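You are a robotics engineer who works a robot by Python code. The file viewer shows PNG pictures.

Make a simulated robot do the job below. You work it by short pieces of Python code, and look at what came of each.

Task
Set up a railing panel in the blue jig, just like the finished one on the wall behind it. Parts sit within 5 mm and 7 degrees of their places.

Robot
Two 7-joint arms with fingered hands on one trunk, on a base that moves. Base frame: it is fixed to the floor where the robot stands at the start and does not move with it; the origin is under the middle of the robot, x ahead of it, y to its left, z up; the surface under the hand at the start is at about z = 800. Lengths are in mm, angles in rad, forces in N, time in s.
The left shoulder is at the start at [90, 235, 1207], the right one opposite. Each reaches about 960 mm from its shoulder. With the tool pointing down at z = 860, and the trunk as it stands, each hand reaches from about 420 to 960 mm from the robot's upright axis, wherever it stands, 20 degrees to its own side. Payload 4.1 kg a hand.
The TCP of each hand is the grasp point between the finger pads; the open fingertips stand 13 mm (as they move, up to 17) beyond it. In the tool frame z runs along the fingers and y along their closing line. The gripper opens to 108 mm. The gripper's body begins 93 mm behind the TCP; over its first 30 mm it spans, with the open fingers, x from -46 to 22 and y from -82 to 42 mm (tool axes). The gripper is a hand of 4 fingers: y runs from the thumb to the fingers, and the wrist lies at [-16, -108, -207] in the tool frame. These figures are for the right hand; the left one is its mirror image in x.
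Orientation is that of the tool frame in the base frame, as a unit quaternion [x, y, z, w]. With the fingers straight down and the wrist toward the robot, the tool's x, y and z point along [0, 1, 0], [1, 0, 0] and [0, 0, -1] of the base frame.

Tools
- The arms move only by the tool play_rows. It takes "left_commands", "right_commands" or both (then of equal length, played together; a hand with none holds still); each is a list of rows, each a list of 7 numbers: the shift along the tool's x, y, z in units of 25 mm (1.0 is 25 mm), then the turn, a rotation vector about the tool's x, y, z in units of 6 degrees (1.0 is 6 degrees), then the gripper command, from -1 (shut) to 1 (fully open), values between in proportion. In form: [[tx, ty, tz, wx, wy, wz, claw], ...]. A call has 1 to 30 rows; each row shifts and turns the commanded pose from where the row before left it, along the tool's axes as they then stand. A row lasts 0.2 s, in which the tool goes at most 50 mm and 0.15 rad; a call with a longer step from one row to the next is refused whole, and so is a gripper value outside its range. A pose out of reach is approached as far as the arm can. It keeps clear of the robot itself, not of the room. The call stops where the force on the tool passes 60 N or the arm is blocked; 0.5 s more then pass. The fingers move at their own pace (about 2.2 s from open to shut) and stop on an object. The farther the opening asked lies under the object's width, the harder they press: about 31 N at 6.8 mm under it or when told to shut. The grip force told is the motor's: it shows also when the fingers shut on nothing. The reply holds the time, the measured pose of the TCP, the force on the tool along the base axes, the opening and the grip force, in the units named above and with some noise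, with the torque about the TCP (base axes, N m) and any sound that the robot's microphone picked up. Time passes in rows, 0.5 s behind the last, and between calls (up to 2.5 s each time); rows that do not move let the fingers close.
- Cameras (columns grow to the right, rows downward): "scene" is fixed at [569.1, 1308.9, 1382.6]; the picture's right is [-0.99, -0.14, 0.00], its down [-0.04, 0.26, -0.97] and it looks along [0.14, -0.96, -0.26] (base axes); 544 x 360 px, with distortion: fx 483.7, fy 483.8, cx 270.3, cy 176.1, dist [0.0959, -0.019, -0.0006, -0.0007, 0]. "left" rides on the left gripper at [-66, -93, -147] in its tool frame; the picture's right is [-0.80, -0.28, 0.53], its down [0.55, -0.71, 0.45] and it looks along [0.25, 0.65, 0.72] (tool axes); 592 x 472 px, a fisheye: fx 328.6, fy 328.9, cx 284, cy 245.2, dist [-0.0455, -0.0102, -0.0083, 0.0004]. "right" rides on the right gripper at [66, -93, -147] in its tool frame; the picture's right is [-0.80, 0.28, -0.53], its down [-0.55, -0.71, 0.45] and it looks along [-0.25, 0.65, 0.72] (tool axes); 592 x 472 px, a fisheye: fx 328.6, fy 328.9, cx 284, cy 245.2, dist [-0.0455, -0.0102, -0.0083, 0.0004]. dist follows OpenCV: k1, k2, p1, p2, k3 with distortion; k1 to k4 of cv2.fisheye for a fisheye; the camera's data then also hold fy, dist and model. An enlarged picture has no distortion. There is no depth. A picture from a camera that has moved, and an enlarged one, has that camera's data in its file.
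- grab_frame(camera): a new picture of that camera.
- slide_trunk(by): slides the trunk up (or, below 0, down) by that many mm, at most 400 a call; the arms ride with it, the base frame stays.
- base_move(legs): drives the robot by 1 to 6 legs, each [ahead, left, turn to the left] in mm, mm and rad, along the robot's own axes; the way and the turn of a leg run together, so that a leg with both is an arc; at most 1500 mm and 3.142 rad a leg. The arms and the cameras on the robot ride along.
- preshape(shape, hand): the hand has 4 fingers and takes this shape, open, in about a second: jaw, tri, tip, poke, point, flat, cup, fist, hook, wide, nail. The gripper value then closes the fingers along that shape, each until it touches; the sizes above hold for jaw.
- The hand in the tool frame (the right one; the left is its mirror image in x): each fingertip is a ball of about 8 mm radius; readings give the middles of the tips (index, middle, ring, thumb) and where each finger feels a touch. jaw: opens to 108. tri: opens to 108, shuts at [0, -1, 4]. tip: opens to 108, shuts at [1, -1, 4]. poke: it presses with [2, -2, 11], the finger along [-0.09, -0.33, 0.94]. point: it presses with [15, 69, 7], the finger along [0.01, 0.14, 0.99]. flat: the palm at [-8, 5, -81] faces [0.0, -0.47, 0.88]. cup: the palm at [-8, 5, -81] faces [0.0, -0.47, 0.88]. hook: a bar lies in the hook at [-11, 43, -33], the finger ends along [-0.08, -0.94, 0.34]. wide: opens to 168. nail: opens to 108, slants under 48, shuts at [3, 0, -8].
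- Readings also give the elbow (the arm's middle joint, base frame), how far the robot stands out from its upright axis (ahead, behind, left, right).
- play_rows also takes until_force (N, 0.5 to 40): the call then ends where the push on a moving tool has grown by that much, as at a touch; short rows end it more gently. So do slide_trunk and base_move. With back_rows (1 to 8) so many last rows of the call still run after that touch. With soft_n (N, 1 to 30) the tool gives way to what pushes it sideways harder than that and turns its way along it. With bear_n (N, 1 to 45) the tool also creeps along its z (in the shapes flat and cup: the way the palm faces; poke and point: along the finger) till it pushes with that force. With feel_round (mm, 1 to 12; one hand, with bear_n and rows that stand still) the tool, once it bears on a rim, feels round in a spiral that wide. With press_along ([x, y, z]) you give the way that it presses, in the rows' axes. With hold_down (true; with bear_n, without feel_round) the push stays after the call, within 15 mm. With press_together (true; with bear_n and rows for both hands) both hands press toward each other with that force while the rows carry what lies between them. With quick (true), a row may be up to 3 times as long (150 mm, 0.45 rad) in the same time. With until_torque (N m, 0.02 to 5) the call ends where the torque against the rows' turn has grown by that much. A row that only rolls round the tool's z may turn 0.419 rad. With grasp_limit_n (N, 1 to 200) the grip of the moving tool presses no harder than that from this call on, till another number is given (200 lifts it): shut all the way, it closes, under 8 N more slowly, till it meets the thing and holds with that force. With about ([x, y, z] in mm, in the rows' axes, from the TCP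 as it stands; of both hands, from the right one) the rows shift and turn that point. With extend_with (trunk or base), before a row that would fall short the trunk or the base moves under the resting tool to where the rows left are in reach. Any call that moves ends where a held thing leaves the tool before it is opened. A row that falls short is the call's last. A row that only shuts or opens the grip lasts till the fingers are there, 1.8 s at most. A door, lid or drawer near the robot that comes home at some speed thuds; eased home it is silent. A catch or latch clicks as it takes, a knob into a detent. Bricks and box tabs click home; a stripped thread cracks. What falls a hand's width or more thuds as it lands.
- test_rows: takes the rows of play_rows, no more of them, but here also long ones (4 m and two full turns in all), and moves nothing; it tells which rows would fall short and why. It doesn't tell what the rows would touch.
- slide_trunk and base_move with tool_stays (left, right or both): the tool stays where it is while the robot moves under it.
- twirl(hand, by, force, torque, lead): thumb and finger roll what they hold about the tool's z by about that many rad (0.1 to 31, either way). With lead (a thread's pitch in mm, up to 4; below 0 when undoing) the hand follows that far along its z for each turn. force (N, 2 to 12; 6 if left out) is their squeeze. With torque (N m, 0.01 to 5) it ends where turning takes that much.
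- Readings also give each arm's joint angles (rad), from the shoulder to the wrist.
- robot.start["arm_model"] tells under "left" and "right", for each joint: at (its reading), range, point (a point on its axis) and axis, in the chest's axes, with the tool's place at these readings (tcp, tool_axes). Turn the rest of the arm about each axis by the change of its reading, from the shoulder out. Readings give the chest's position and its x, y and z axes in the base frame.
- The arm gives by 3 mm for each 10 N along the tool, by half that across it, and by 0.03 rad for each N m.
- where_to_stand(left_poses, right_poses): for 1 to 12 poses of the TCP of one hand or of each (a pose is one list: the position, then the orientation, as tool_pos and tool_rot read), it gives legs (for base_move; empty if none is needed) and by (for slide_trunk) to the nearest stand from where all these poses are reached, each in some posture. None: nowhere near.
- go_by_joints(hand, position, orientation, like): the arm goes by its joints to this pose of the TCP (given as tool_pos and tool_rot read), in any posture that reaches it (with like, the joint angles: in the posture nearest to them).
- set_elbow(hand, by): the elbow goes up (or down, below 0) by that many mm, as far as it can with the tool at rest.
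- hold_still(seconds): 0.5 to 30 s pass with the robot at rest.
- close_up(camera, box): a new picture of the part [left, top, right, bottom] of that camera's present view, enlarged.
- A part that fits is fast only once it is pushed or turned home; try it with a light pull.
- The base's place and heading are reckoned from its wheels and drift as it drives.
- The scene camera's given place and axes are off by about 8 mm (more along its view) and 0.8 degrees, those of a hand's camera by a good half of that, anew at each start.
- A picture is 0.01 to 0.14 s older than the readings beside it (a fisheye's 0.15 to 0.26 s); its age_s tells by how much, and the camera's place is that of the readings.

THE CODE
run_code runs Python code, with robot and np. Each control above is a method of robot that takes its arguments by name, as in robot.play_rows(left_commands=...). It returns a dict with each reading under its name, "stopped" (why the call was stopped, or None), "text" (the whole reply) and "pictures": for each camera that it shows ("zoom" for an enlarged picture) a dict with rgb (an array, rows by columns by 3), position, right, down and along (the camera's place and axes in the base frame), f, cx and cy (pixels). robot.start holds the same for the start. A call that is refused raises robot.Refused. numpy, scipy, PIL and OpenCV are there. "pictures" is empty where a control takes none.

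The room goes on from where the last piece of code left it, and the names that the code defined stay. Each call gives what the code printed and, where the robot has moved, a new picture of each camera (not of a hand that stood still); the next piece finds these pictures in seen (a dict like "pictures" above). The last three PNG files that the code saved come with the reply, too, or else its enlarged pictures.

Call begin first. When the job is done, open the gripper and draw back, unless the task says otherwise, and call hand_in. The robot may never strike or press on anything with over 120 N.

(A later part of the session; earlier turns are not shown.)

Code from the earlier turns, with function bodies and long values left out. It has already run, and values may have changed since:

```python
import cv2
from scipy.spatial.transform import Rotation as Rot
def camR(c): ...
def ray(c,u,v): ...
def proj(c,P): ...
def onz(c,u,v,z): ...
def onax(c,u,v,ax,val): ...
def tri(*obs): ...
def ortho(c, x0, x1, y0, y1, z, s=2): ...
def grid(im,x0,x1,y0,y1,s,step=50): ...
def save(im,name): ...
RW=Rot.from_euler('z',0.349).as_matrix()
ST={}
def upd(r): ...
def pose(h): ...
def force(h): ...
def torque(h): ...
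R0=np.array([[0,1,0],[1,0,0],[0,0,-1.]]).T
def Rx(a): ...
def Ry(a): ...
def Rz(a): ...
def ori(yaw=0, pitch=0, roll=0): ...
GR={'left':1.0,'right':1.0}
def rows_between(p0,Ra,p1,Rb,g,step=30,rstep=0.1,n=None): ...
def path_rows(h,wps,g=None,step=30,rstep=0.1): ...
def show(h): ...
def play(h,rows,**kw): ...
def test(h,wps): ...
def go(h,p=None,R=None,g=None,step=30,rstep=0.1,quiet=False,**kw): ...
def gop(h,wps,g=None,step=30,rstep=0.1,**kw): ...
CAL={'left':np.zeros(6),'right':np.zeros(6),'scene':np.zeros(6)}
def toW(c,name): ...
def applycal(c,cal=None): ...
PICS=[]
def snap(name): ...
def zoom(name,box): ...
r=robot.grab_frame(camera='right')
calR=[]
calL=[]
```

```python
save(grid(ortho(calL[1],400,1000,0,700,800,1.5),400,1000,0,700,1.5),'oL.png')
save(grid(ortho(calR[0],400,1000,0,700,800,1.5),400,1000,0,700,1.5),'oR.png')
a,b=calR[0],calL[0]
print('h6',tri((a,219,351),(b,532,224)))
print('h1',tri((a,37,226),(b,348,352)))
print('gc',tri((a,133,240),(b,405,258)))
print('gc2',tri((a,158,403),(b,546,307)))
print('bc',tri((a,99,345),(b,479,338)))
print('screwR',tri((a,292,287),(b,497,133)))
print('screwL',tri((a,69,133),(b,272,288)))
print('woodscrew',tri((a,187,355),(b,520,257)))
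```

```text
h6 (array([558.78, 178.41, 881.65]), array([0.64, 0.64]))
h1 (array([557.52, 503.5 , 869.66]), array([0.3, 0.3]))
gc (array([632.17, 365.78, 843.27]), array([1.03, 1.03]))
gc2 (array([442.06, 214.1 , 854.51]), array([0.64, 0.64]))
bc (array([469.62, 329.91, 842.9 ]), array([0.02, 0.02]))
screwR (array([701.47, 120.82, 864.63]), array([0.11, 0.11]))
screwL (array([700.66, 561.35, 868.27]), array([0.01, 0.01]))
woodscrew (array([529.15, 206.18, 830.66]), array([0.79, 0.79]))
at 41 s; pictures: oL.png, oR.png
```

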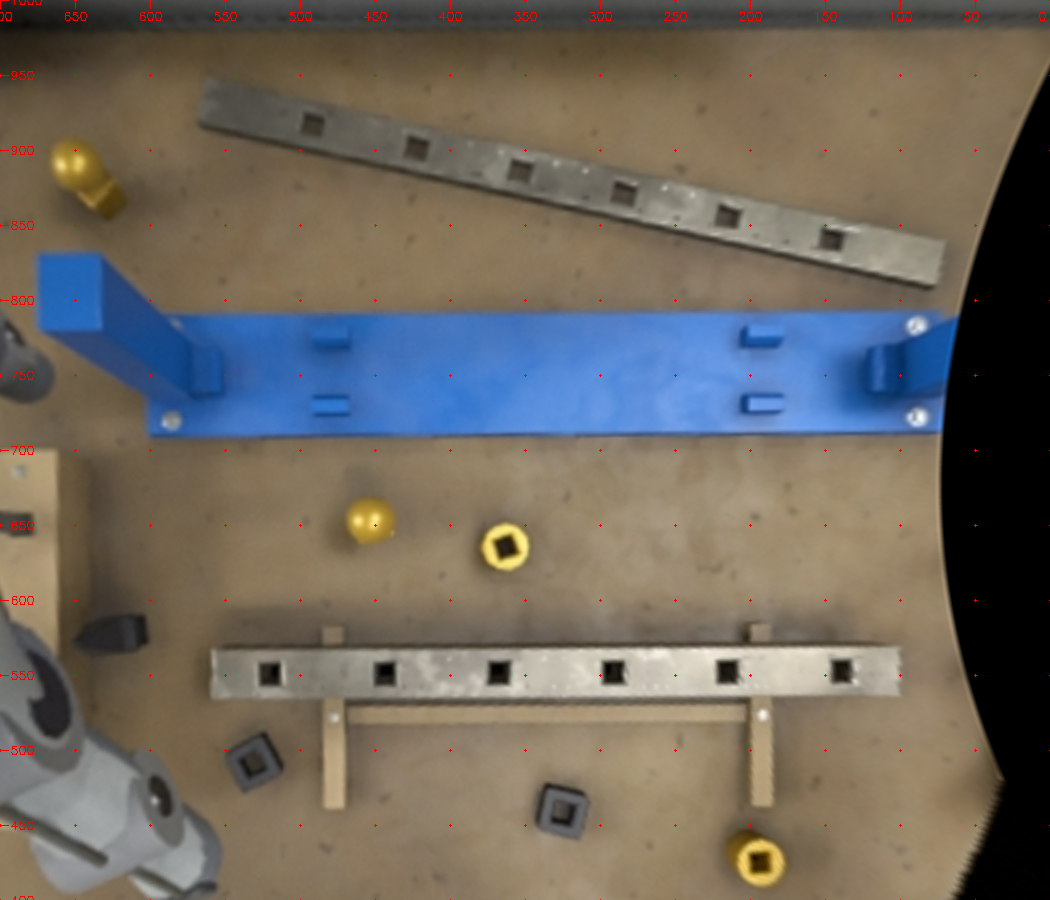

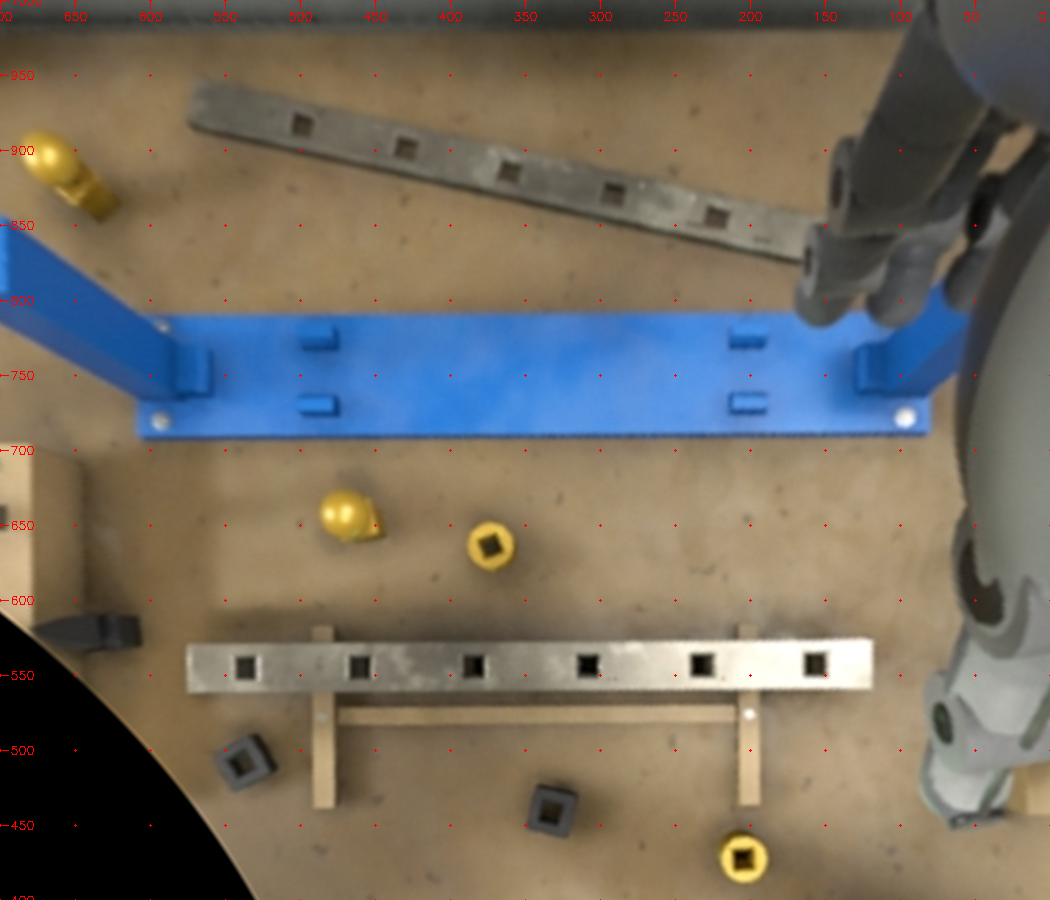

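```python
from scipy.optimize import least_squares
LM={}
for i,y in enumerate([513,443,373,303,233,163]): LM['b%d'%i]=np.array([555,y,845.])
LM.update(gc1=np.array([633,365,820.]),gc2=np.array([432,203,820.]),bc1=np.array([462,328,812.]),bc2=np.array([493,528,812.]),
  s1=np.array([720,586,808.]),s2=np.array([721,96,808.]),s3=np.array([780,96,808.]),ws=np.array([524,198,812.]))
for i,(x,y) in enumerate([(912,491),(897,423),(882,355),(867,286),(852,218),(837,150)]): LM['t%d'%i]=np.array([x,y,808.])
def patch(c,P,h,s=3):
    return ortho(c,P[0]-h,P[0]+h,P[1]-h,P[1]+h,P[2],s)
def gray(im): return cv2.cvtColor(im,cv2.COLOR_RGB2GRAY).astype(np.float32)
def subpk(m):
    _,mx,_,(j,i)=cv2.minMaxLoc(m)
    if 0<i<m.shape[0]-1 and 0<j<m.shape[1]-1:
        di=0.5*(m[i-1,j]-m[i+1,j])/(m[i-1,j]-2*m[i,j]+m[i+1,j]); dj=0.5*(m[i,j-1]-m[i,j+1])/(m[i,j-1]-2*m[i,j]+m[i,j+1])
        return mx,i+di,j+dj
    return 0,i,j
def sqtemp(ang,a=14,h=12,s=3,inv=False):
    g=np.arange(h,-h,-1/s); X,Y=np.meshgrid(g,g,indexing='ij'); c_,s_=np.cos(np.radians(ang)),np.sin(np.radians(ang))
    u=c_*X+s_*Y; v=-s_*X+c_*Y
    t=((np.abs(u)<a/2)&(np.abs(v)<a/2)).astype(np.float32)
    t=cv2.GaussianBlur(t,(0,0),s*1.0); return t if inv else 1-t
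def disc(rad,h=8,s=3):
    g=np.arange(h,-h,-1/s); X,Y=np.meshgrid(g,g,indexing='ij')
    return cv2.GaussianBlur((np.hypot(X,Y)<rad).astype(np.float32),(0,0),s*1.0)
TM={k:(sqtemp(0) if k[0]=='b' and k[1]!='c' else sqtemp(-12.5,16) if k[0]=='t' else disc(5) if k[0]=='s' else disc(3,6) if k=='ws' else sqtemp({'gc1':20,'gc2':0,'bc1':-10,'bc2':30}[k],14,10)) for k in LM}
def find(c,P,T,srch=10,s=3):
    h=T.shape[0]/2/s
    uv=proj(c,P)[0]
    if not(10<uv[0]<c['rgb'].shape[1]-10 and 10<uv[1]<c['rgb'].shape[0]-10): return 0,None
    im=gray(patch(c,P,h+srch,s))
    m=cv2.matchTemplate(im,T,cv2.TM_CCOEFF_NORMED); sc,i,j=subpk(m)
    return sc,P+np.array([srch-i/s,srch-j/s,0])
views=calR+calL
def collect(srch,thr):
    obs=[]
    for vi,c in enumerate(views):
        c=applycal(c)
        for k,P in LM.items():
            sc,Q=find(c,P,TM[k],srch)
            if sc>thr: obs.append((vi,k,proj(c,Q)[0],sc))
    return obs
def ba(obs,posew=None):
    keys=list(LM); nv=len(views)
    x0=np.concatenate([CAL['right'],CAL['left'],np.concatenate([LM[k] for k in keys]),np.zeros(6*nv)])
    byv=[[o for o in obs if o[0]==vi] for vi in range(nv)]
    def res(x):
        out=[];Ps=x[12:12+3*len(keys)].reshape(-1,3); dv=x[12+3*len(keys):].reshape(-1,6)
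        for vi,c in enumerate(views):
            if not byv[vi]: continue
            cc=applycal(c,(x[:6] if c['name']=='right' else x[6:12])+dv[vi])
            out.append((proj(cc,[Ps[keys.index(o[1])] for o in byv[vi]])-np.array([o[2] for o in byv[vi]])).ravel()/0.4)
        out.append((dv/np.array([.5,.5,.5,.002,.002,.002])).ravel())
        out.append(x[:12]/np.array([4,4,4,.008,.008,.008]*2))
        out.append((Ps-np.array([LM[k] for k in keys])).ravel()/50)
        return np.concatenate(out)
    s=least_squares(res,x0,loss='soft_l1',x_scale='jac')
    CAL['right']=s.x[:6];CAL['left']=s.x[6:12]
    for i,k in enumerate(keys): LM[k]=s.x[12+3*i:15+3*i]
    e=res(s.x)[:2*len(obs)]*0.4
    print(len(obs),'med err',np.median(np.abs(e)),'max',np.abs(e).max())
    return s
for srch in(10,5,3):
    obs=collect(srch,0.75); s=ba(obs)
    print(CAL['right'][:3],np.degrees(CAL['right'][3:]),CAL['left'][:3],np.degrees(CAL['left'][3:]))
for k in LM: print(k,LM[k],sum(o[1]==k for o in obs))
print(s.x[12+3*len(LM):].reshape(-1,6)*np.array([1,1,1,57.3,57.3,57.3]))
```

```text
204 med err 0.08910633401001178 max 1.5462567264090694
[ 4.65 -2.12 -0.67] [-0.19  0.12 -0.44] [-1.02  1.62  0.49] [ 0.02  0.26 -0.39]
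204 med err 0.08900847899248276 max 1.5328060998008368
[ 4.67 -2.11 -0.68] [-0.19  0.12 -0.44] [-1.02  1.62  0.47] [ 0.02  0.26 -0.39]
204 med err 0.08831615959005035 max 1.5599075407369867
[ 4.67 -2.11 -0.68] [-0.19  0.12 -0.44] [-1.02  1.62  0.48] [ 0.02  0.26 -0.39]
b0 [556.32 509.38 846.87] 10
b1 [556.7  439.77 846.44] 12
b2 [557.82 370.36 846.27] 12
b3 [558.4  300.54 846.04] 12
b4 [559.13 230.8  845.95] 12
b5 [559.9  161.14 845.47] 12
gc1 [634.87 364.04 821.24] 12
gc2 [433.67 200.02 820.56] 12
bc1 [462.16 324.89 815.33] 9
bc2 [493.   527.05 813.84] 8
s1 [714.88 582.04 811.81] 7
s2 [722.06  91.89 808.2 ] 7
s3 [780.65  99.22 817.1 ] 5
ws [526.65 195.5  812.59] 12
t0 [910.75 490.47 809.25] 11
t1 [896.57 422.35 808.6 ] 11
t2 [882.17 354.18 808.01] 10
t3 [868.55 286.06 807.59] 11
t4 [854.   217.84 806.88] 11
t5 [839.38 148.9  806.8 ] 8
[[ 0.17  0.17  0.13 -0.07  0.07 -0.02]
 [-0.01  0.09  0.04  0.03 -0.06 -0.05]
 [-0.09  0.   -0.12  0.02 -0.05 -0.01]
 [ 0.12 -0.02 -0.08 -0.06  0.04  0.04]
 [-0.19 -0.08  0.4   0.02 -0.02 -0.02]
 [ 0.05 -0.19 -0.36  0.04  0.02  0.03]
 [-0.04  0.02  0.19 -0.01 -0.03 -0.02]
 [-0.06  0.1  -0.05 -0.05 -0.05 -0.02]
 [ 0.07  0.05 -0.02  0.04  0.01  0.  ]
 [-0.27  0.06  0.09 -0.05 -0.02  0.08]
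 [ 0.29 -0.15 -0.08  0.06  0.06  0.01]
 [-0.   -0.06 -0.1   0.02  0.05 -0.06]]
at 41 s; pictures: none, as the robot has not moved
```

```python
def zat(name,P,half=45,c=None):
    c=snap(name) if c is None else c
    u,v=proj(c,P)[0]
    W_,H_=c['rgb'].shape[1],c['rgb'].shape[0]
    return zoom(name,[max(0,u-half),max(0,v-half),min(W_,u+half),min(H_,v+half)])
cl=snap('left')
z1=zat('left',[750,540,820],60,cl); z2=zat('left',[640,410,820],60,cl); z3=zat('left',[540,400,840],60,cl)
for z in(z1,z2,z3): print(z['f'],z['cx'],z['cy'],z['rgb'].shape,z['along'],cl['along'])
print(proj(z1,[750,540,820]),proj(z2,LM['gc1']),proj(z3,LM['b1']))
```

```text
1507.4 90.7 516.4 (592, 592, 3) [ 0.14  0.66 -0.73] [ 0.14  0.66 -0.73]
1305.5 -225.9 155.3 (592, 592, 3) [ 0.14  0.66 -0.73] [ 0.14  0.66 -0.73]
1165.4 -176.9 -179.8 (592, 592, 3) [ 0.14  0.66 -0.73] [ 0.14  0.66 -0.73]
[[282.57 313.37]] [[421.48 310.71]] [[125.46 171.88]]
at 41 s; pictures: 067_zoom.png, 068_zoom.png, 069_zoom.png
```

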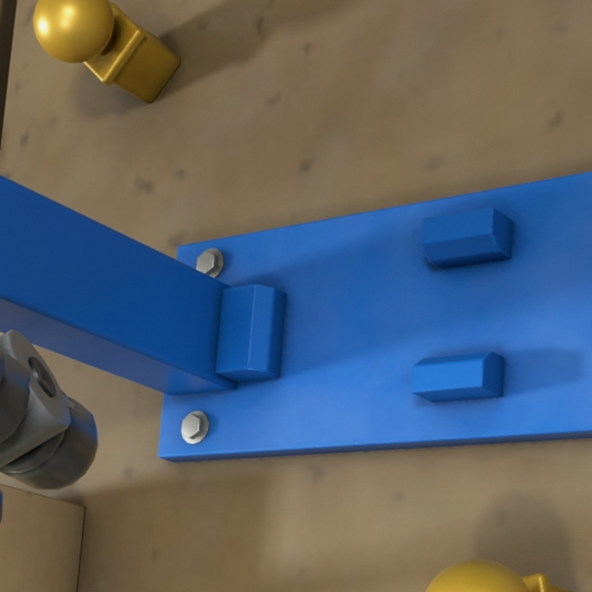

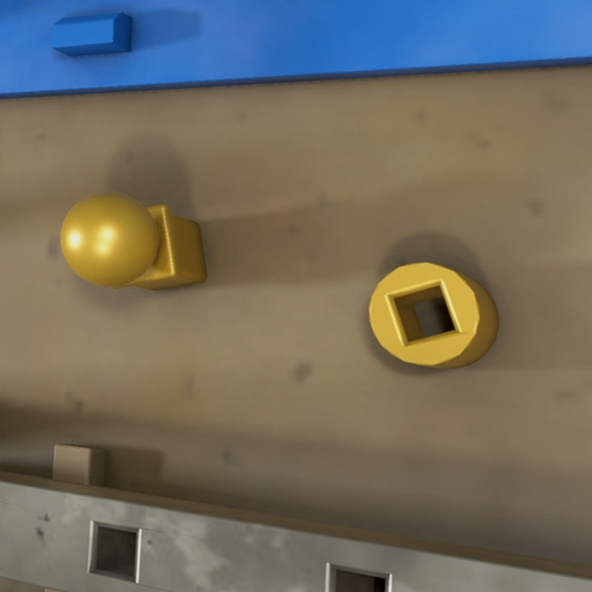

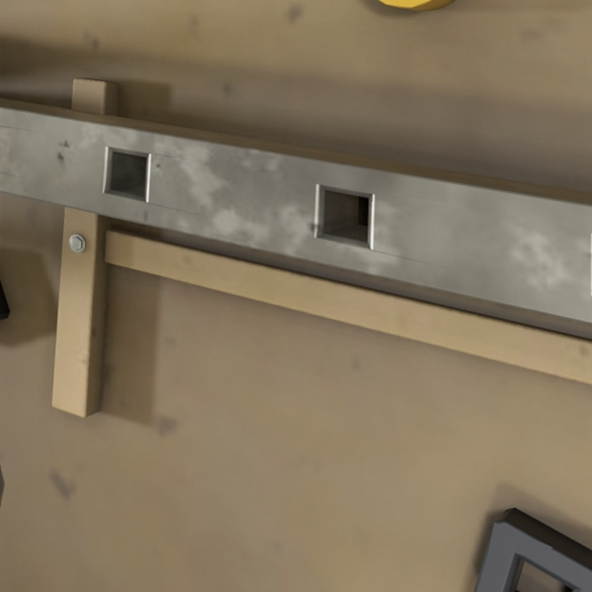

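```python
def grid2(im,x0,x1,y0,y1,s,step=10,lab=20):
    im=np.ascontiguousarray(im)
    for x in range(int(np.ceil(x0/step)*step),int(x1)+1,step):
        r_=int(round((x1-x)*s))
        if x%lab==0: cv2.putText(im,str(x),(2,r_+4),0,0.4,(255,40,40),1)
        for y in range(int(np.ceil(y0/step)*step),int(y1)+1,step):
            cv2.circle(im,(int(round((y1-y)*s)),r_),1,(255,40,40),-1)
    for y in range(int(np.ceil(y0/step)*step),int(y1)+1,step):
        if y%lab==0: cv2.putText(im,str(y),(int((y1-y)*s)-12,12),0,0.4,(255,40,40),1)
    return im
def top(c,P,hx,hy=None,s=5,step=10,lab=20):
    hy=hx if hy is None else hy
    a=(round(P[0]-hx),round(P[0]+hx),round(P[1]-hy),round(P[1]+hy))
    return grid2(ortho(c,*a,P[2],s),*a,s,step,lab)
z4=zat('left',[750,170,820],55,cl)
save(np.hstack([top(z1,[750,535,808],55,80,4),top(z4,[750,145,808],55,80,4)]),'a.png')
z5=zat('left',[557,510,846],45,cl); z6=zat('left',[559,190,846],45,cl)
save(np.hstack([top(z5,[557,510,846.5],30,50,6),top(z6,[559,170,845.5],30,50,6)]),'b.png')
save(z4['rgb'],'c.png')
```

```text
at 41 s; pictures: a.png, b.png, c.png
```

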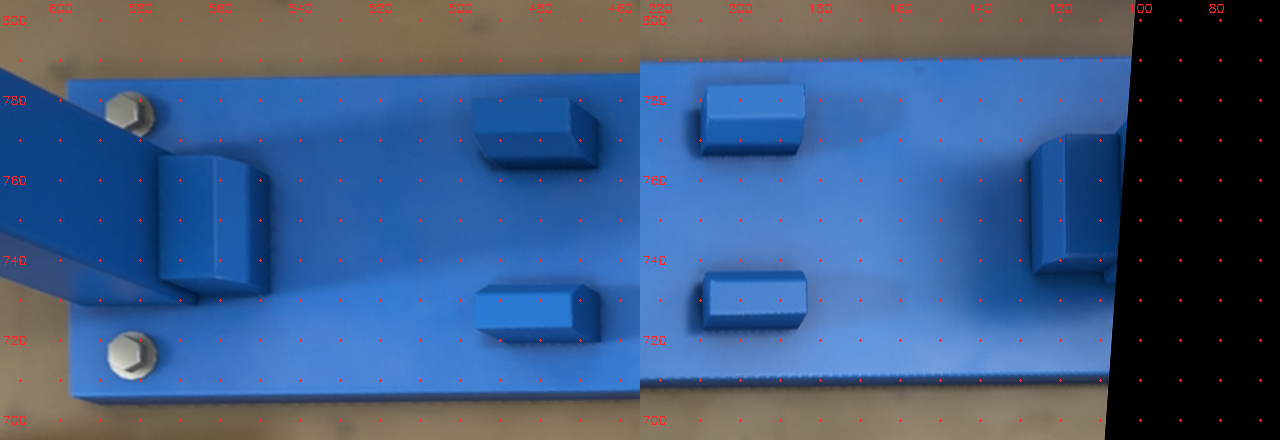

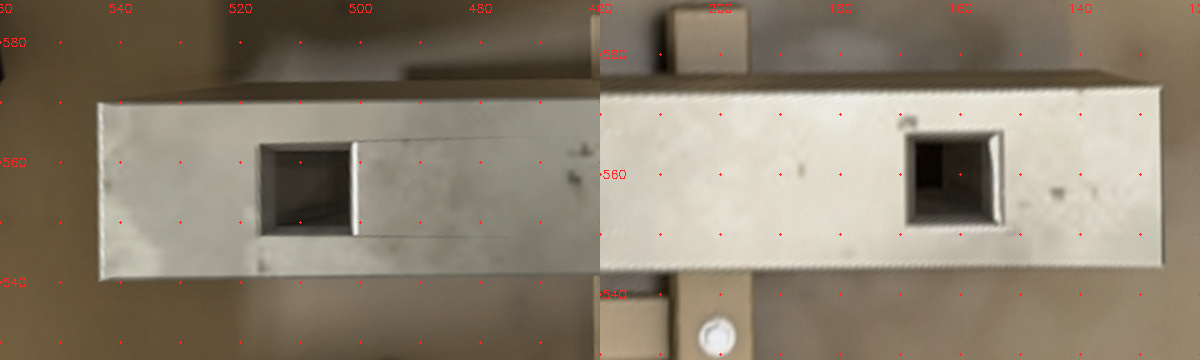

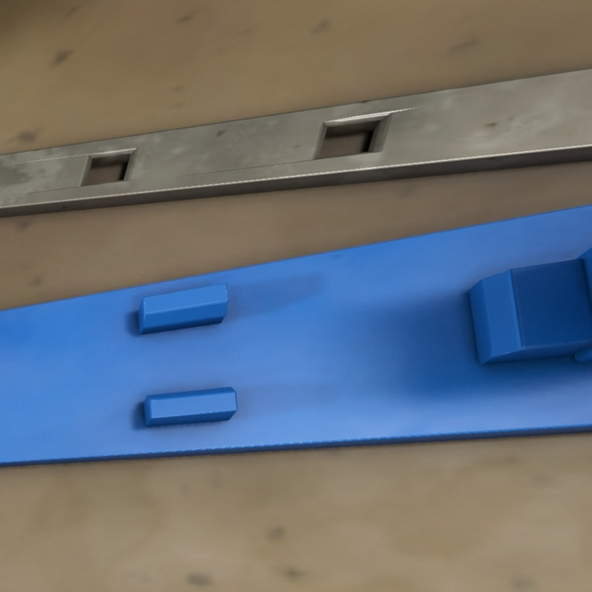

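```python
TW=np.zeros(3)
def pose(h):
    return RW@np.array(ST[h+'_tool_pos'],float)+TW, RW@Rot.from_quat(ST[h+'_tool_rot']).as_matrix()
def toW(c,name):
    c=dict(c); c['name']=name
    c['p0']=RW@np.array(c['position'],float)+TW
    M=camR(c)@RW.T; U,_,V=np.linalg.svd(M); c['M0']=U@V
    return applycal(c)
dR=Rz(-0.62); ctr=np.array([749.5,337.6,0]); dt=np.array([750,338,0])-dR@ctr
def reb(c):
    c['p0']=dR@c['p0']+dt; c['M0']=c['M0']@dR.T; c.update(applycal(c))
for c in PICS+[z1,z2,z3,z4,z5,z6]: reb(c)
for k in LM: LM[k]=dR@LM[k]+dt
RW=dR@RW; TW=dR@TW+dt
for k in LM: print(k,LM[k])
go('left',[600,420,1200],ori(0,-10,0))
go('left',[520,620,1230],ori(0,-10,0))
cr1=snap('right')
zr1=zat('right',[590,10,950],90,cr1)
print(test('right',[([470,-150,1200],ori(-30,-20,0))]))
```

```text
b0 [558.69 511.86 846.87]
b1 [558.31 442.25 846.44]
b2 [558.68 372.84 846.27]
b3 [558.51 303.01 846.04]
b4 [558.48 233.27 845.95]
b5 [558.5  163.6  845.47]
gc1 [635.66 365.68 821.24]
gc2 [432.7  203.85 820.56]
bc1 [462.53 328.4  815.33]
bc2 [495.56 530.21 813.84]
s1 [718.02 582.8  811.81]
s2 [719.9  92.6 808.2]
s3 [778.57  99.3  817.1 ]
ws [525.62 198.32 812.59]
t0 [912.89 489.12 809.25]
t1 [897.98 421.16 808.6 ]
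t2 [882.84 353.15 808.01]
t3 [868.49 285.18 807.59]
t4 [853.2  217.11 806.88]
t5 [837.83 148.33 806.8 ]
left: p=[ 600.3  420.8 1199.5] yaw/pitch/roll=-0.3,-10.3,-0.2 F=[-0.4 -0.1 -0.2] T=[ 0.02  0.02 -0.02] w=107.9 gf=0.0 stop=None
left: p=[ 517.3  619.4 1229.8] yaw/pitch/roll=0.4,-10.3,0.2 F=[-0.9  0.4  0.4] T=[-0.01 -0.    0.01] w=107.4 gf=0.0 stop=None
every row is in reach
right fingertips at the last pose, as now bent (base frame): [[437.0, -342.0, 1177.0], [424.0, -355.0, 1177.0], [411.0, -368.0, 1181.0], [351.0, -266.0, 1221.0]]
at 46 s; pictures: scene, left, 076_zoom.png
```

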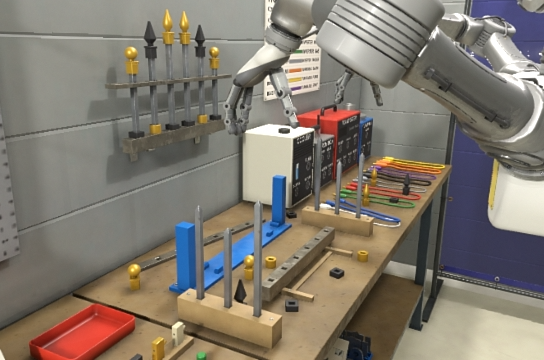

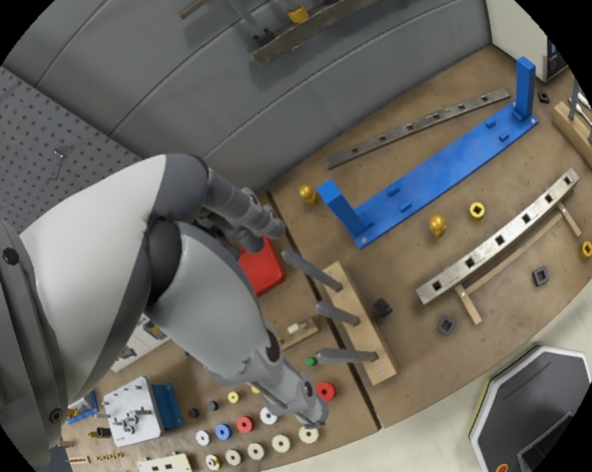

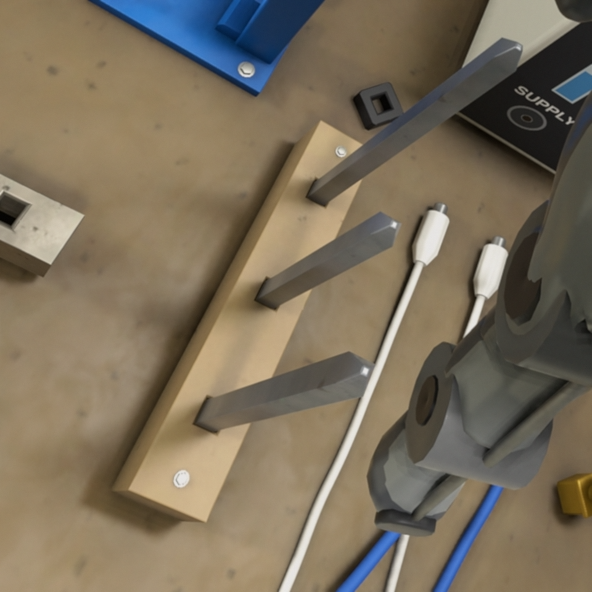

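```python
go('right',[470,-150,1200],ori(-30,-20,0)); upd(robot.hold_still(seconds=0.5))
cr2=snap('right'); zr2=zat('right',[590,10,950],90,cr2)
go('right',[520,-380,1200],ori(-10,-20,0)); upd(robot.hold_still(seconds=0.5))
cr3=snap('right'); zr3=zat('right',[520,-270,830],100,cr3)
save(np.hstack([zr2['rgb'],zr3['rgb']]),'a.png')
save(grid(ortho(cr3,380,880,-600,100,800,1.5),380,880,-600,100,1.5),'b.png')
save(cr2['rgb'],'c.png')
```

```text
right: p=[ 469.3 -150.  1201.4] yaw/pitch/roll=-29.7,-19.9,0.2 F=[-0.4 -0.3  1.1] T=[-0.01 -0.01 -0.01] w=108.0 gf=0.0 stop=None
right: p=[ 498.2 -277.3 1200.2] yaw/pitch/roll=-18.9,-19.9,-0.2 F=[-0.4 -0.3  0.2] T=[-0.    0.01  0.03] w=108.0 gf=0.1 stop=None
at 51 s; pictures: scene, right, a.png, b.png, c.png
```

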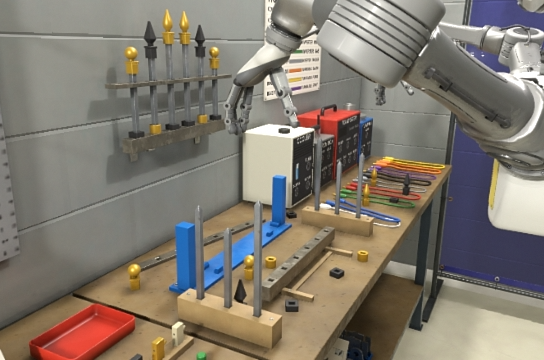

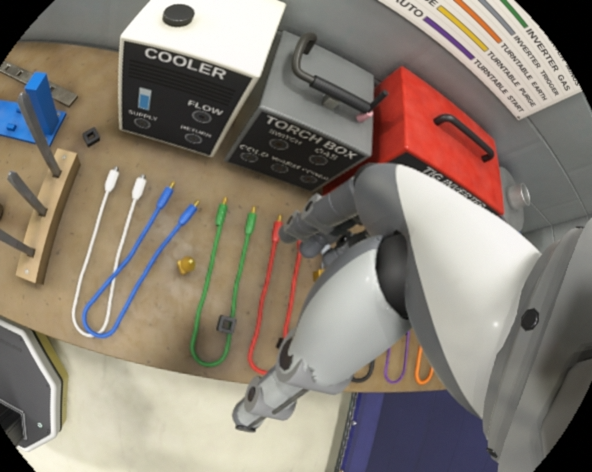

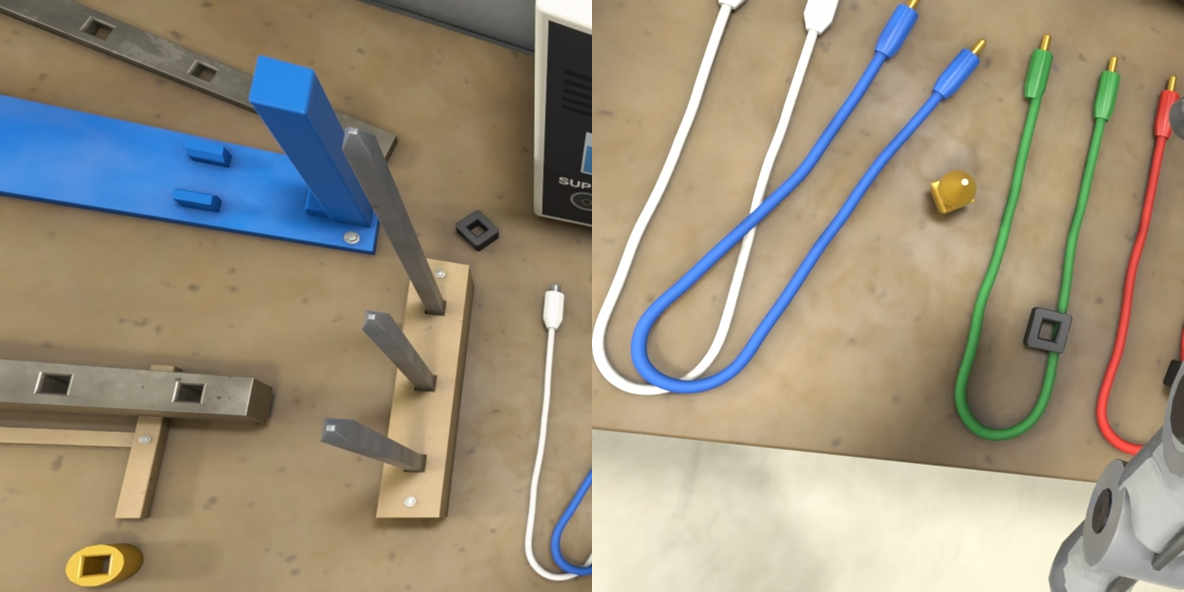

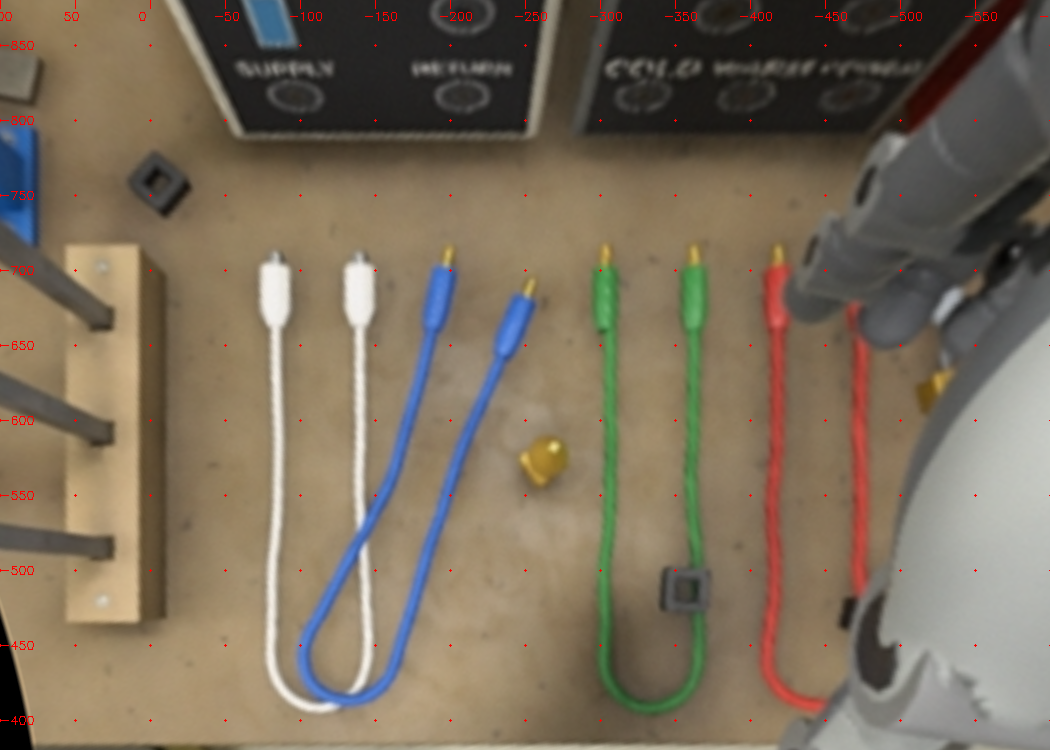

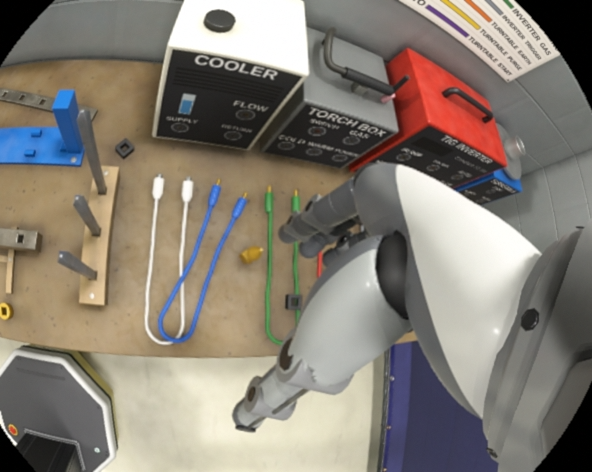

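```python
print(ST)
print(test('right',[([520,-380,1200],ori(-10,-20,0))]))
print(test('right',[([520,-380,1150],ori(-40,-10,0))]))
print('far tip',tri((zr1,517,46),(zr2,353,131)))
print('mid tip',tri((zr1,394,224),(zr2,373,316)))
print('near tip',tri((zr1,365,371),(zr2,330,428)))
print('rack screw far',tri((zr1,341,152),(zr2,440,274)))
print('rack screw near',tri((zr1,181,478),(zr2,410,502)))
print('jig screw',tri((zr1,247,69),(zr2,351,237)))
print('collar',tri((zr1,380,101),(zr2,477,228)))
```

```text
{'stopped': None, 'time_s': 51.0, 'left_tool_pos': [693.6, 403.5, 1230.5], 'left_tool_rot': [0.811, 0.579, -0.051, -0.074], 'left_wrist_force': [1.1, -1.3, 0.3], 'left_ft_torque': [-0.03, 0.02, 0.0], 'left_width': 107.4, 'left_finger_force': 0.1, 'left_shape': 'jaw', 'left_fingertips': [[-8.9, 60.8, 4.4], [10.1, 61.5, 4.4], [27.5, 61.9, 0.2], [6.4, -61.4, 2.2]], 'left_joint angles': [1.766, 1.567, -1.262, 2.327, 1.658, -1.428, 1.189], 'left_elbow': [517.3, 763.5, 1397.8], 'right_tool_pos': [378.0, -436.0, 1200.3], 'right_tool_rot': [0.886, 0.43, -0.077, -0.155], 'right_wrist_force': [0.2, 0.0, 0.4], 'right_ft_torque': [0.01, 0.02, -0.01], 'right_width': 108.0, 'right_finger_force': 0.0, 'right_shape': 'jaw', 'right_fingertips': [[9.0, 60.7, 3.8], [-10.0, 62.0, 4.4], [-28.5, 61.4, -0.1], [-6.9, -60.9, 2.7]], 'right_joint angles': [1.47, 1.826, -1.335, 1.304, -1.36, 1.461, -3.0], 'right_elbow': [42.5, -292.9, 1369.8], 'trunk travel left (down, up)': [-740.0, 200.0], 'robot x, y, heading': [111.6, 314.8, -0.343], 'stands out': [604.0, 289.0, 633.0, 730.0], 'chest position': [115.5, 311.9, 1233.4], 'chest axes': [[0.9413, -0.3375, -0.003], [0.3375, 0.9413, 0.0009], [0.0025, -0.0019, 1.0]], "right joints allow a turn about the tool's z of": [1.92, 0.0], 'left_mean force': [-0.53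, -0.01, -0.01], 'right_mean force': [0.17, -0.1, -0.07], 'taken': '', "left joints allow a turn about the tool's z of": [3.665, -2.443], 'right hand out of reach, approached as far as the arm can': 'row 5 (row 5: joint 7 at its end (1 is at the shoulder); short by 13.0 mm and 0.017 rad)'}
right hand would fall short: row 1, 2 (row 1: joint 7 at its end (1 is at the shoulder); short by 51.0 mm and 0.07 rad; another posture of the arm reaches the last pose; with extend_with the robot looks for a place from which the rows are in reach)
right fingertips at the last pose, as now bent (base frame): [[418.0, -561.0, 1176.0], [410.0, -578.0, 1176.0], [402.0, -594.0, 1180.0], [311.0, -519.0, 1220.0]]
every row is in reach
right fingertips at the last pose, as now bent (base frame): [[403.0, -588.0, 1136.0], [387.0, -598.0, 1136.0], [372.0, -608.0, 1140.0], [328.0, -493.0, 1160.0]]
far tip (array([ 648.8 ,   11.04, 1093.21]), array([0., 0.]))
mid tip (array([ 579.41,   10.32, 1024.19]), array([0.06, 0.06]))
near tip (array([ 509.48,   10.93, 1060.57]), array([0.01, 0.01]))
rack screw far (array([677.57,  10.19, 857.25]), array([0.16, 0.16]))
rack screw near (array([477.09,  10.66, 856.72]), array([0.5, 0.5]))
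jig screw (array([714.85,  88.97, 819.73]), array([0.13, 0.13]))
collar (array([749.1 ,  -8.74, 816.39]), array([0.71, 0.71]))
at 51 s; pictures: scene
```

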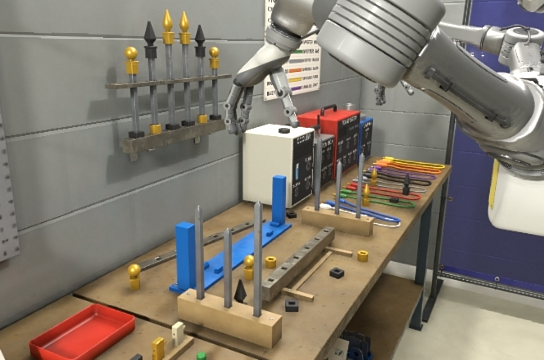

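```python
def upd(r):
    for k,v in r.items():
        if k not in('pictures','text'): ST[k]=v
    for k,v in r.items():
        if any(w in k for w in('reach','short','sound','heard','left the','micro')): print('!!',k,v)
    return r
def gw(w): return float(np.clip(2*w/108-1,-1,1))
def grip(h,g,n=2,**kw):
    r=play(h,[[0,0,0,0,0,0,float(g)]]*n,**kw); show(h); print('   tips',ST[h+'_fingertips'],{k:v for k,v in r.items() if 'touch' in k}); return r
def settle(h,p,R,g=None,tol=0.6,n=2):
    # correct the last small error, from the mean of several readings
    for _ in range(n):
        q,Q=mpose(h)
        e=np.array(p,float)-q; w=Rot.from_matrix(Q.T@R).as_rotvec()
        if np.linalg.norm(e)<tol and np.linalg.norm(w)<0.004: break
        play(h,rows_between(q,Q,np.array(p,float),R,GR[h] if g is None else g))
def mpose(h,n=3):
    ps=[];qs=[]
    for _ in range(n):
        upd(robot.hold_still(seconds=0.5)); p,R=pose(h); ps.append(p); qs.append(R)
    return np.mean(ps,0),Rot.from_matrix(qs).mean().as_matrix()
gop('right',[([500,-100,1200],ori(-15,-10,0)),([540,200,1190],ori(0,0,0)),([558.5,339,1050],ori(0,0,0)),([558.5,339,900],ori(0,0,0))],g=gw(60))
for i in range(5):
    r=upd(robot.hold_still(seconds=0.5)); show('right')
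print(r['text'])
```

```text
right: p=[557.1 340.4 900.8] yaw/pitch/roll=-0.0,-0.0,0.0 F=[-0.1 -0.1  0.1] T=[-0.02  0.02 -0.04] w=59.2 gf=0.1 stop=None
right: p=[557.2 340.4 900.7] yaw/pitch/roll=-0.0,-0.0,0.0 F=[ 0.2  0.2 -1.4] T=[ 0.01 -0.01  0.01] w=59.2 gf=0.0 stop=None
right: p=[557.2 340.4 900.8] yaw/pitch/roll=-0.0,-0.0,0.0 F=[ 0.3  1.2 -0.5] T=[ 0.01 -0.02  0.  ] w=59.2 gf=0.0 stop=None
right: p=[557.2 340.4 900.8] yaw/pitch/roll=-0.0,-0.0,0.0 F=[-0.1 -0.1  0.7] T=[0.03 0.   0.02] w=59.2 gf=0.1 stop=None
right: p=[557.2 340.4 900.8] yaw/pitch/roll=-0.0,-0.0,0.0 F=[ 0.2 -0.5  0. ] T=[0.03 0.01 0.  ] w=59.2 gf=0.0 stop=None
right: p=[557.2 340.4 900.8] yaw/pitch/roll=-0.0,-0.0,0.0 F=[-0.2 -0.2  0.3] T=[ 0.04 -0.02  0.01] w=59.2 gf=0.1 stop=None
time_s: 60.5
left_tool_pos: [693.6, 405.8, 1230.6]
left_tool_rot: [0.811, 0.579, -0.051, -0.074]
left_wrist_force: [0.6, 0.4, 0.1]
left_mean force: [-0.11, 0.12, -0.08]
left_ft_torque: [0.02, -0.01, -0.01]
left_width: 107.4
left_finger_force: 0.1
left_shape: jaw
left_fingertips: [[-8.9, 60.8, 4.4], [10.1, 61.5, 4.4], [27.5, 61.9, 0.2], [6.4, -61.4, 2.2]]
left_joint angles: [1.77, 1.569, -1.26, 2.328, 1.663, -1.431, 1.19]
left_elbow: [520.3, 766.4, 1399.7]
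right_tool_pos: [638.7, 127.2, 900.8]
right_tool_rot: [0.816, 0.578, 0.0, 0.0]
right_wrist_force: [-0.3, -0.1, 0.3]
right_mean force: [-0.21, -0.12, 0.07]
right_ft_torque: [0.03, -0.03, 0.01]
right_width: 59.2
right_finger_force: 0.1
right_shape: jaw
right_fingertips: [[8.0, 36.6, 3.8], [-10.2, 38.4, 4.2], [-27.2, 39.2, 0.2], [-3.9, -38.2, 3.3]]
right_joint angles: [1.415, 0.602, -1.473, 1.876, -2.354, 1.396, -1.456]
right_elbow: [436.1, -153.3, 1224.1]
trunk travel left (down, up): [-740.0, 200.0]
robot x, y, heading: [111.6, 314.8, -0.343]
stands out: [631.0, 289.0, 636.0, 394.0]
chest position: [117.6, 313.6, 1231.8]
chest axes: [[0.9413, -0.3375, -0.0039], [0.3375, 0.9413, -0.0012], [0.0041, -0.0002, 1.0]]
at 60 s; pictures: scene, right
```

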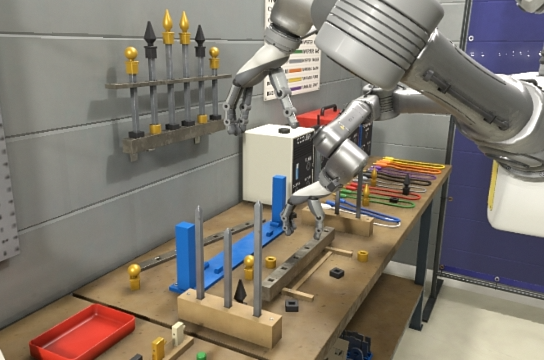

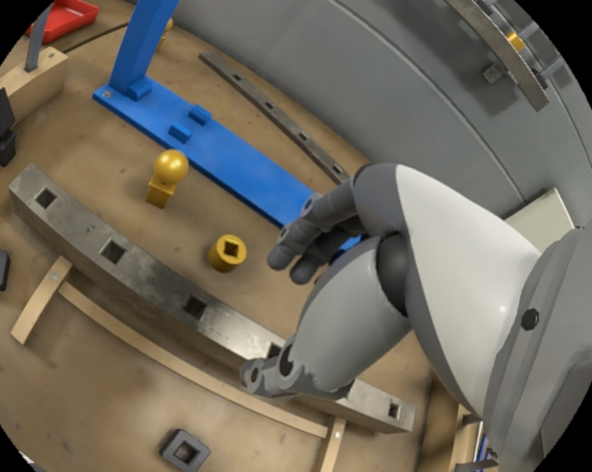

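```python
def mpose(h,n=1):
    upd(robot.hold_still(seconds=0.5)); return pose(h)
def elbow(h): return RW@np.array(ST[h+'_elbow'])+TW
def show(h):
    p,R=pose(h)
    e=Rot.from_matrix(R@R0.T).as_euler('ZYX',degrees=True)
    print(f"{h}: p={p.round(1)} ypr={e[0]:.1f},{-e[1]:.1f},{e[2]:.1f} F={force(h).round(1)} T={torque(h).round(2)} w={ST[h+'_width']} gf={ST[h+'_finger_force']} elb={elbow(h).round(0)} stop={ST['stopped']}")
def mforce(h,t=1.0):
    upd(robot.hold_still(seconds=t)); return RW@np.array(ST[h+'_mean force'])
go('right',[558.5,340,860],ori())
go('right',[558.5,340,838],ori(),until_force=6)
settle('right',[558.5,340,838],ori()); show('right')
r=grip('right',-1,n=3)
print(r['text'])
```

```text
right: p=[558.5 340.6 861.7] ypr=-0.0,-0.0,0.0 F=[0.4 0.  1.1] T=[ 0.02 -0.03 -0.05] w=59.2 gf=0.0 elb=[ 457.   12. 1196.] stop=None
right: p=[558.5 337.9 837.8] ypr=-0.0,-0.0,0.0 F=[0.  0.2 0.2] T=[ 0.03 -0.01  0.01] w=59.2 gf=0.0 elb=[ 456.   14. 1181.] stop=None
right: p=[557.1 339.3 839.1] ypr=-0.0,-0.0,0.0 F=[ 0.5  0.2 -1.1] T=[ 0.01 -0.02  0.  ] w=59.2 gf=0.0 elb=[ 456.   19. 1182.] stop=None
right: p=[557.4 339.3 838.9] ypr=0.1,-0.0,0.2 F=[ 2.  -0.9  1.6] T=[ 0.   -0.03  0.11] w=20.8 gf=31.7 elb=[ 456.   16. 1181.] stop=None
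   tips [[8.4, 18.9, 3.9], [-9.9, 18.3, 4.7], [-27.0, 20.5, 0.3], [-0.9, -19.7, 2.8]] {'right_touch': [[8.5, 14.4, 4.1], [-10.4, 14.6, 3.5], [-27.2, 14.2, 0.6], [-1.6, -14.8, 3.4]]}
time_s: 67.4
left_tool_pos: [693.7, 405.8, 1230.6]
left_tool_rot: [0.811, 0.579, -0.051, -0.074]
left_wrist_force: [0.2, -0.6, -0.2]
left_mean force: [0.08, 0.07, -0.14]
left_ft_torque: [0.03, 0.0, 0.02]
left_width: 107.4
left_finger_force: 0.1
left_shape: jaw
left_fingertips: [[-8.9, 60.8, 4.4], [10.1, 61.5, 4.4], [27.5, 61.9, 0.2], [6.4, -61.4, 2.2]]
left_joint angles: [1.77, 1.569, -1.26, 2.328, 1.663, -1.431, 1.19]
left_elbow: [517.6, 767.2, 1400.9]
right_tool_pos: [638.5, 126.1, 838.9]
right_tool_rot: [0.816, 0.579, 0.001, -0.001]
right_wrist_force: [1.6, -1.5, 1.6]
right_mean force: [0.34, -0.41, 0.05]
right_ft_torque: [-0.01, -0.03, 0.11]
right_width: 20.8
right_finger_force: 31.7
right_shape: jaw
right_fingertips: [[8.4, 18.9, 3.9], [-9.9, 18.3, 4.7], [-27.0, 20.5, 0.3], [-0.9, -19.7, 2.8]]
right_touch: [[8.5, 14.4, 4.1], [-10.4, 14.6, 3.5], [-27.2, 14.2, 0.6], [-1.6, -14.8, 3.4]]
right_joint angles: [1.33, 0.553, -1.538, 1.808, -2.468, 1.333, -1.429]
right_elbow: [435.7, -145.1, 1181.2]
right joints allow a turn about the tool's z of: [5.585, -1.047]
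trunk travel left (down, up): [-740.0, 200.0]
robot x, y, heading: [111.6, 314.8, -0.343]
stands out: [620.0, 289.0, 635.0, 388.0]
chest position: [117.7, 313.5, 1231.8]
chest axes: [[0.9413, -0.3375, -0.004], [0.3375, 0.9413, -0.0011], [0.0042, -0.0003, 1.0]]
at 67 s; pictures: scene, right
```

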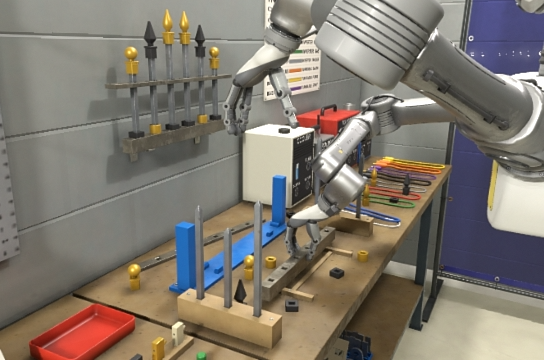

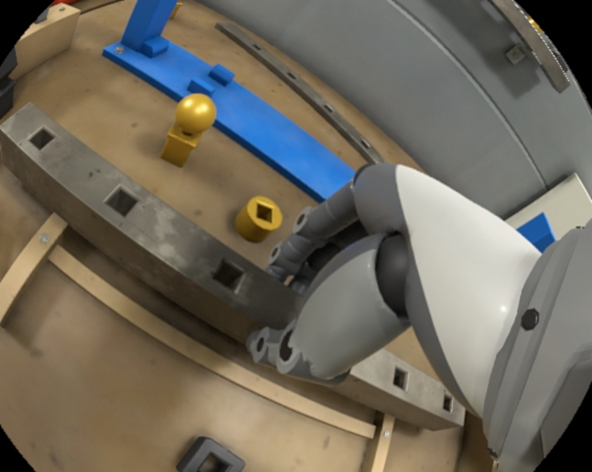

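```python
go('right',[557.5,339.3,865],ori(),step=8)
print(mforce('right'),torque('right'),ST['right_touch'])
go('right',[557.5,339.3,930],ori(),step=15)
print(mforce('right'),torque('right'),ST['right_touch'])
c=snap('right'); cl=snap('left')
p,R=pose('right')
for k in['b0','b1','b2','b3','b4','b5']:
    P=LM[k]+np.array([0,0,p[2]-838.9])
    o=[]
    for cc in(c,cl):
        sc,Q=find(cc,P,TM[k],6); o.append((round(sc,2),None if Q is None else Q.round(1)))
    print(k,o)
save(cl['rgb'],'a.png')
```

```text
right: p=[558.  338.7 864.9] ypr=-0.0,-0.0,0.0 F=[ 0.6  1.1 -7.3] T=[ 0.02  0.01 -0.03] w=20.4 gf=31.2 elb=[ 458.   12. 1200.] stop=None
[-0.22 -0.   -6.98] [ 0.02 -0.    0.01] [[7.3, 13.8, 4.6], [-8.4, 13.9, 5.3], [-27.3, 14.2, 0.6], [-0.4, -16.1, 3.5]]
right: p=[555.9 340.  930. ] ypr=-0.0,-0.0,0.0 F=[ 0.4  0.1 -6.9] T=[-0.01  0.04 -0.03] w=20.7 gf=31.2 elb=[ 458.    7. 1241.] stop=None
[-0.15  0.16 -7.  ] [-0.01 -0.01  0.01] [[7.9, 14.0, 4.2], [-10.3, 13.3, 3.3], [-26.7, 13.4, 0.3], [-0.5, -15.9, 2.8]]
b0 [(0.89, array([557.8, 509.4, 937.4])), (0.93, array([557.3, 513.1, 937.4]))]
b1 [(0.92, array([557.1, 442.1, 936.9])), (0.98, array([556.3, 443.7, 936.9]))]
b2 [(0.89, array([557.2, 375. , 936.8])), (0.74, array([555.7, 376.4, 936.8]))]
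b3 [(0, array([552.5, 304.3, 936.5])), (0.61, array([553.9, 305. , 936.5]))]
b4 [(0.97, array([556.1, 233.2, 936.5])), (0, array([552.5, 229.6, 936.5]))]
b5 [(0.93, array([555.6, 160.5, 936. ])), (0, array([552.5, 160.6, 936. ]))]
at 72 s; pictures: scene, right, a.png
```

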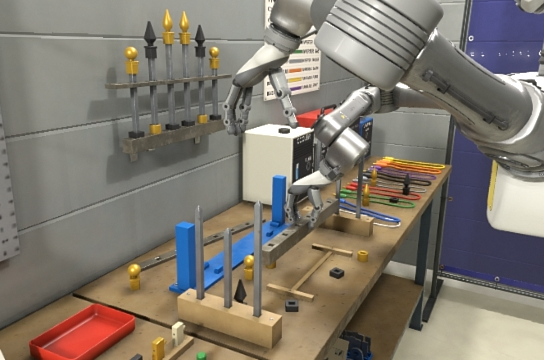

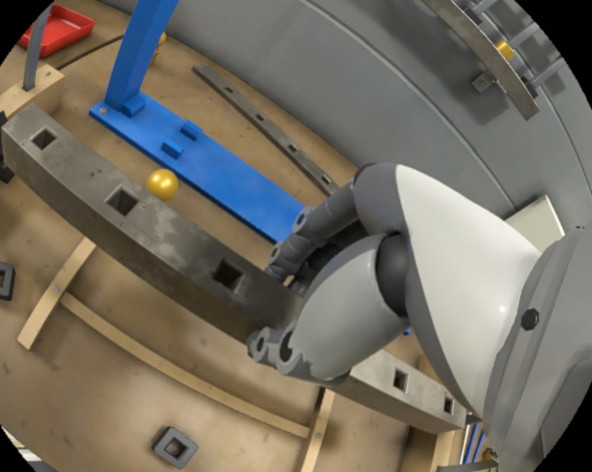

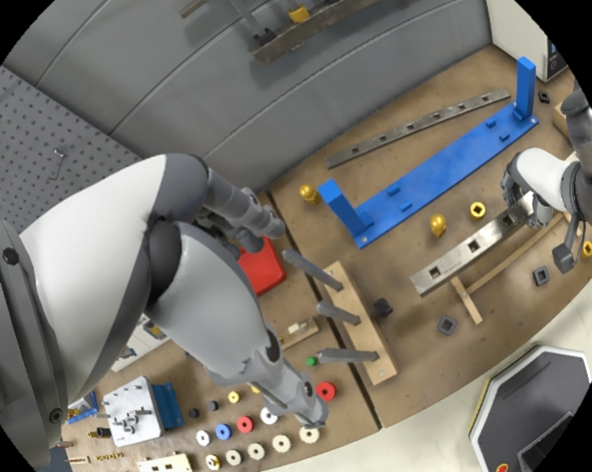

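```python
print(test('right',[([749.5,339.6,930],ori(0,0,-0.5)),([749.5,339.6,830],ori(0,0,-0.5))]))
go('right',[650,339.6,930],ori(),step=20)
go('right',[749.5,339.6,930],ori(),step=20)
go('right',[749.5,339.6,870],ori(),step=15)
settle('right',[749.5,339.6,870],ori()); show('right')
c=snap('right')
za=zat('right',[750,520,830],45,c); zb=zat('right',[750,170,830],45,c)
cl=snap('left'); zc=zat('left',[750,520,830],35,cl)
save(np.hstack([za['rgb'],zb['rgb'],zc['rgb']]),'a.png')
```

```text
every row is in reach
right fingertips at the last pose, as now bent (base frame): [[840.0, 64.0, 826.0], [834.0, 47.0, 826.0], [828.0, 31.0, 830.0], [799.0, 69.0, 827.0]]
right: p=[650.9 340.2 931.1] ypr=-0.0,-0.0,0.0 F=[-0.8  0.6 -7.3] T=[-0.01 -0.    0.01] w=20.7 gf=31.2 elb=[ 462.   16. 1238.] stop=None
right: p=[747.9 339.3 929.2] ypr=-0.0,-0.0,0.0 F=[-0.6 -0.  -7.3] T=[-0.03 -0.01 -0.03] w=21.2 gf=31.1 elb=[ 467.   49. 1225.] stop=None
right: p=[748.5 338.8 869.1] ypr=-0.0,-0.0,0.0 F=[-0.4  0.2 -7.3] T=[0.   0.02 0.  ] w=20.8 gf=30.7 elb=[ 464.   59. 1194.] stop=None
right: p=[749.1 339.  869.8] ypr=-0.0,-0.0,0.0 F=[-0.2  0.5 -6.7] T=[ 0.04 -0.02  0.  ] w=20.8 gf=31.2 elb=[ 464.   59. 1194.] stop=None
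at 80 s; pictures: scene, right, a.png
```

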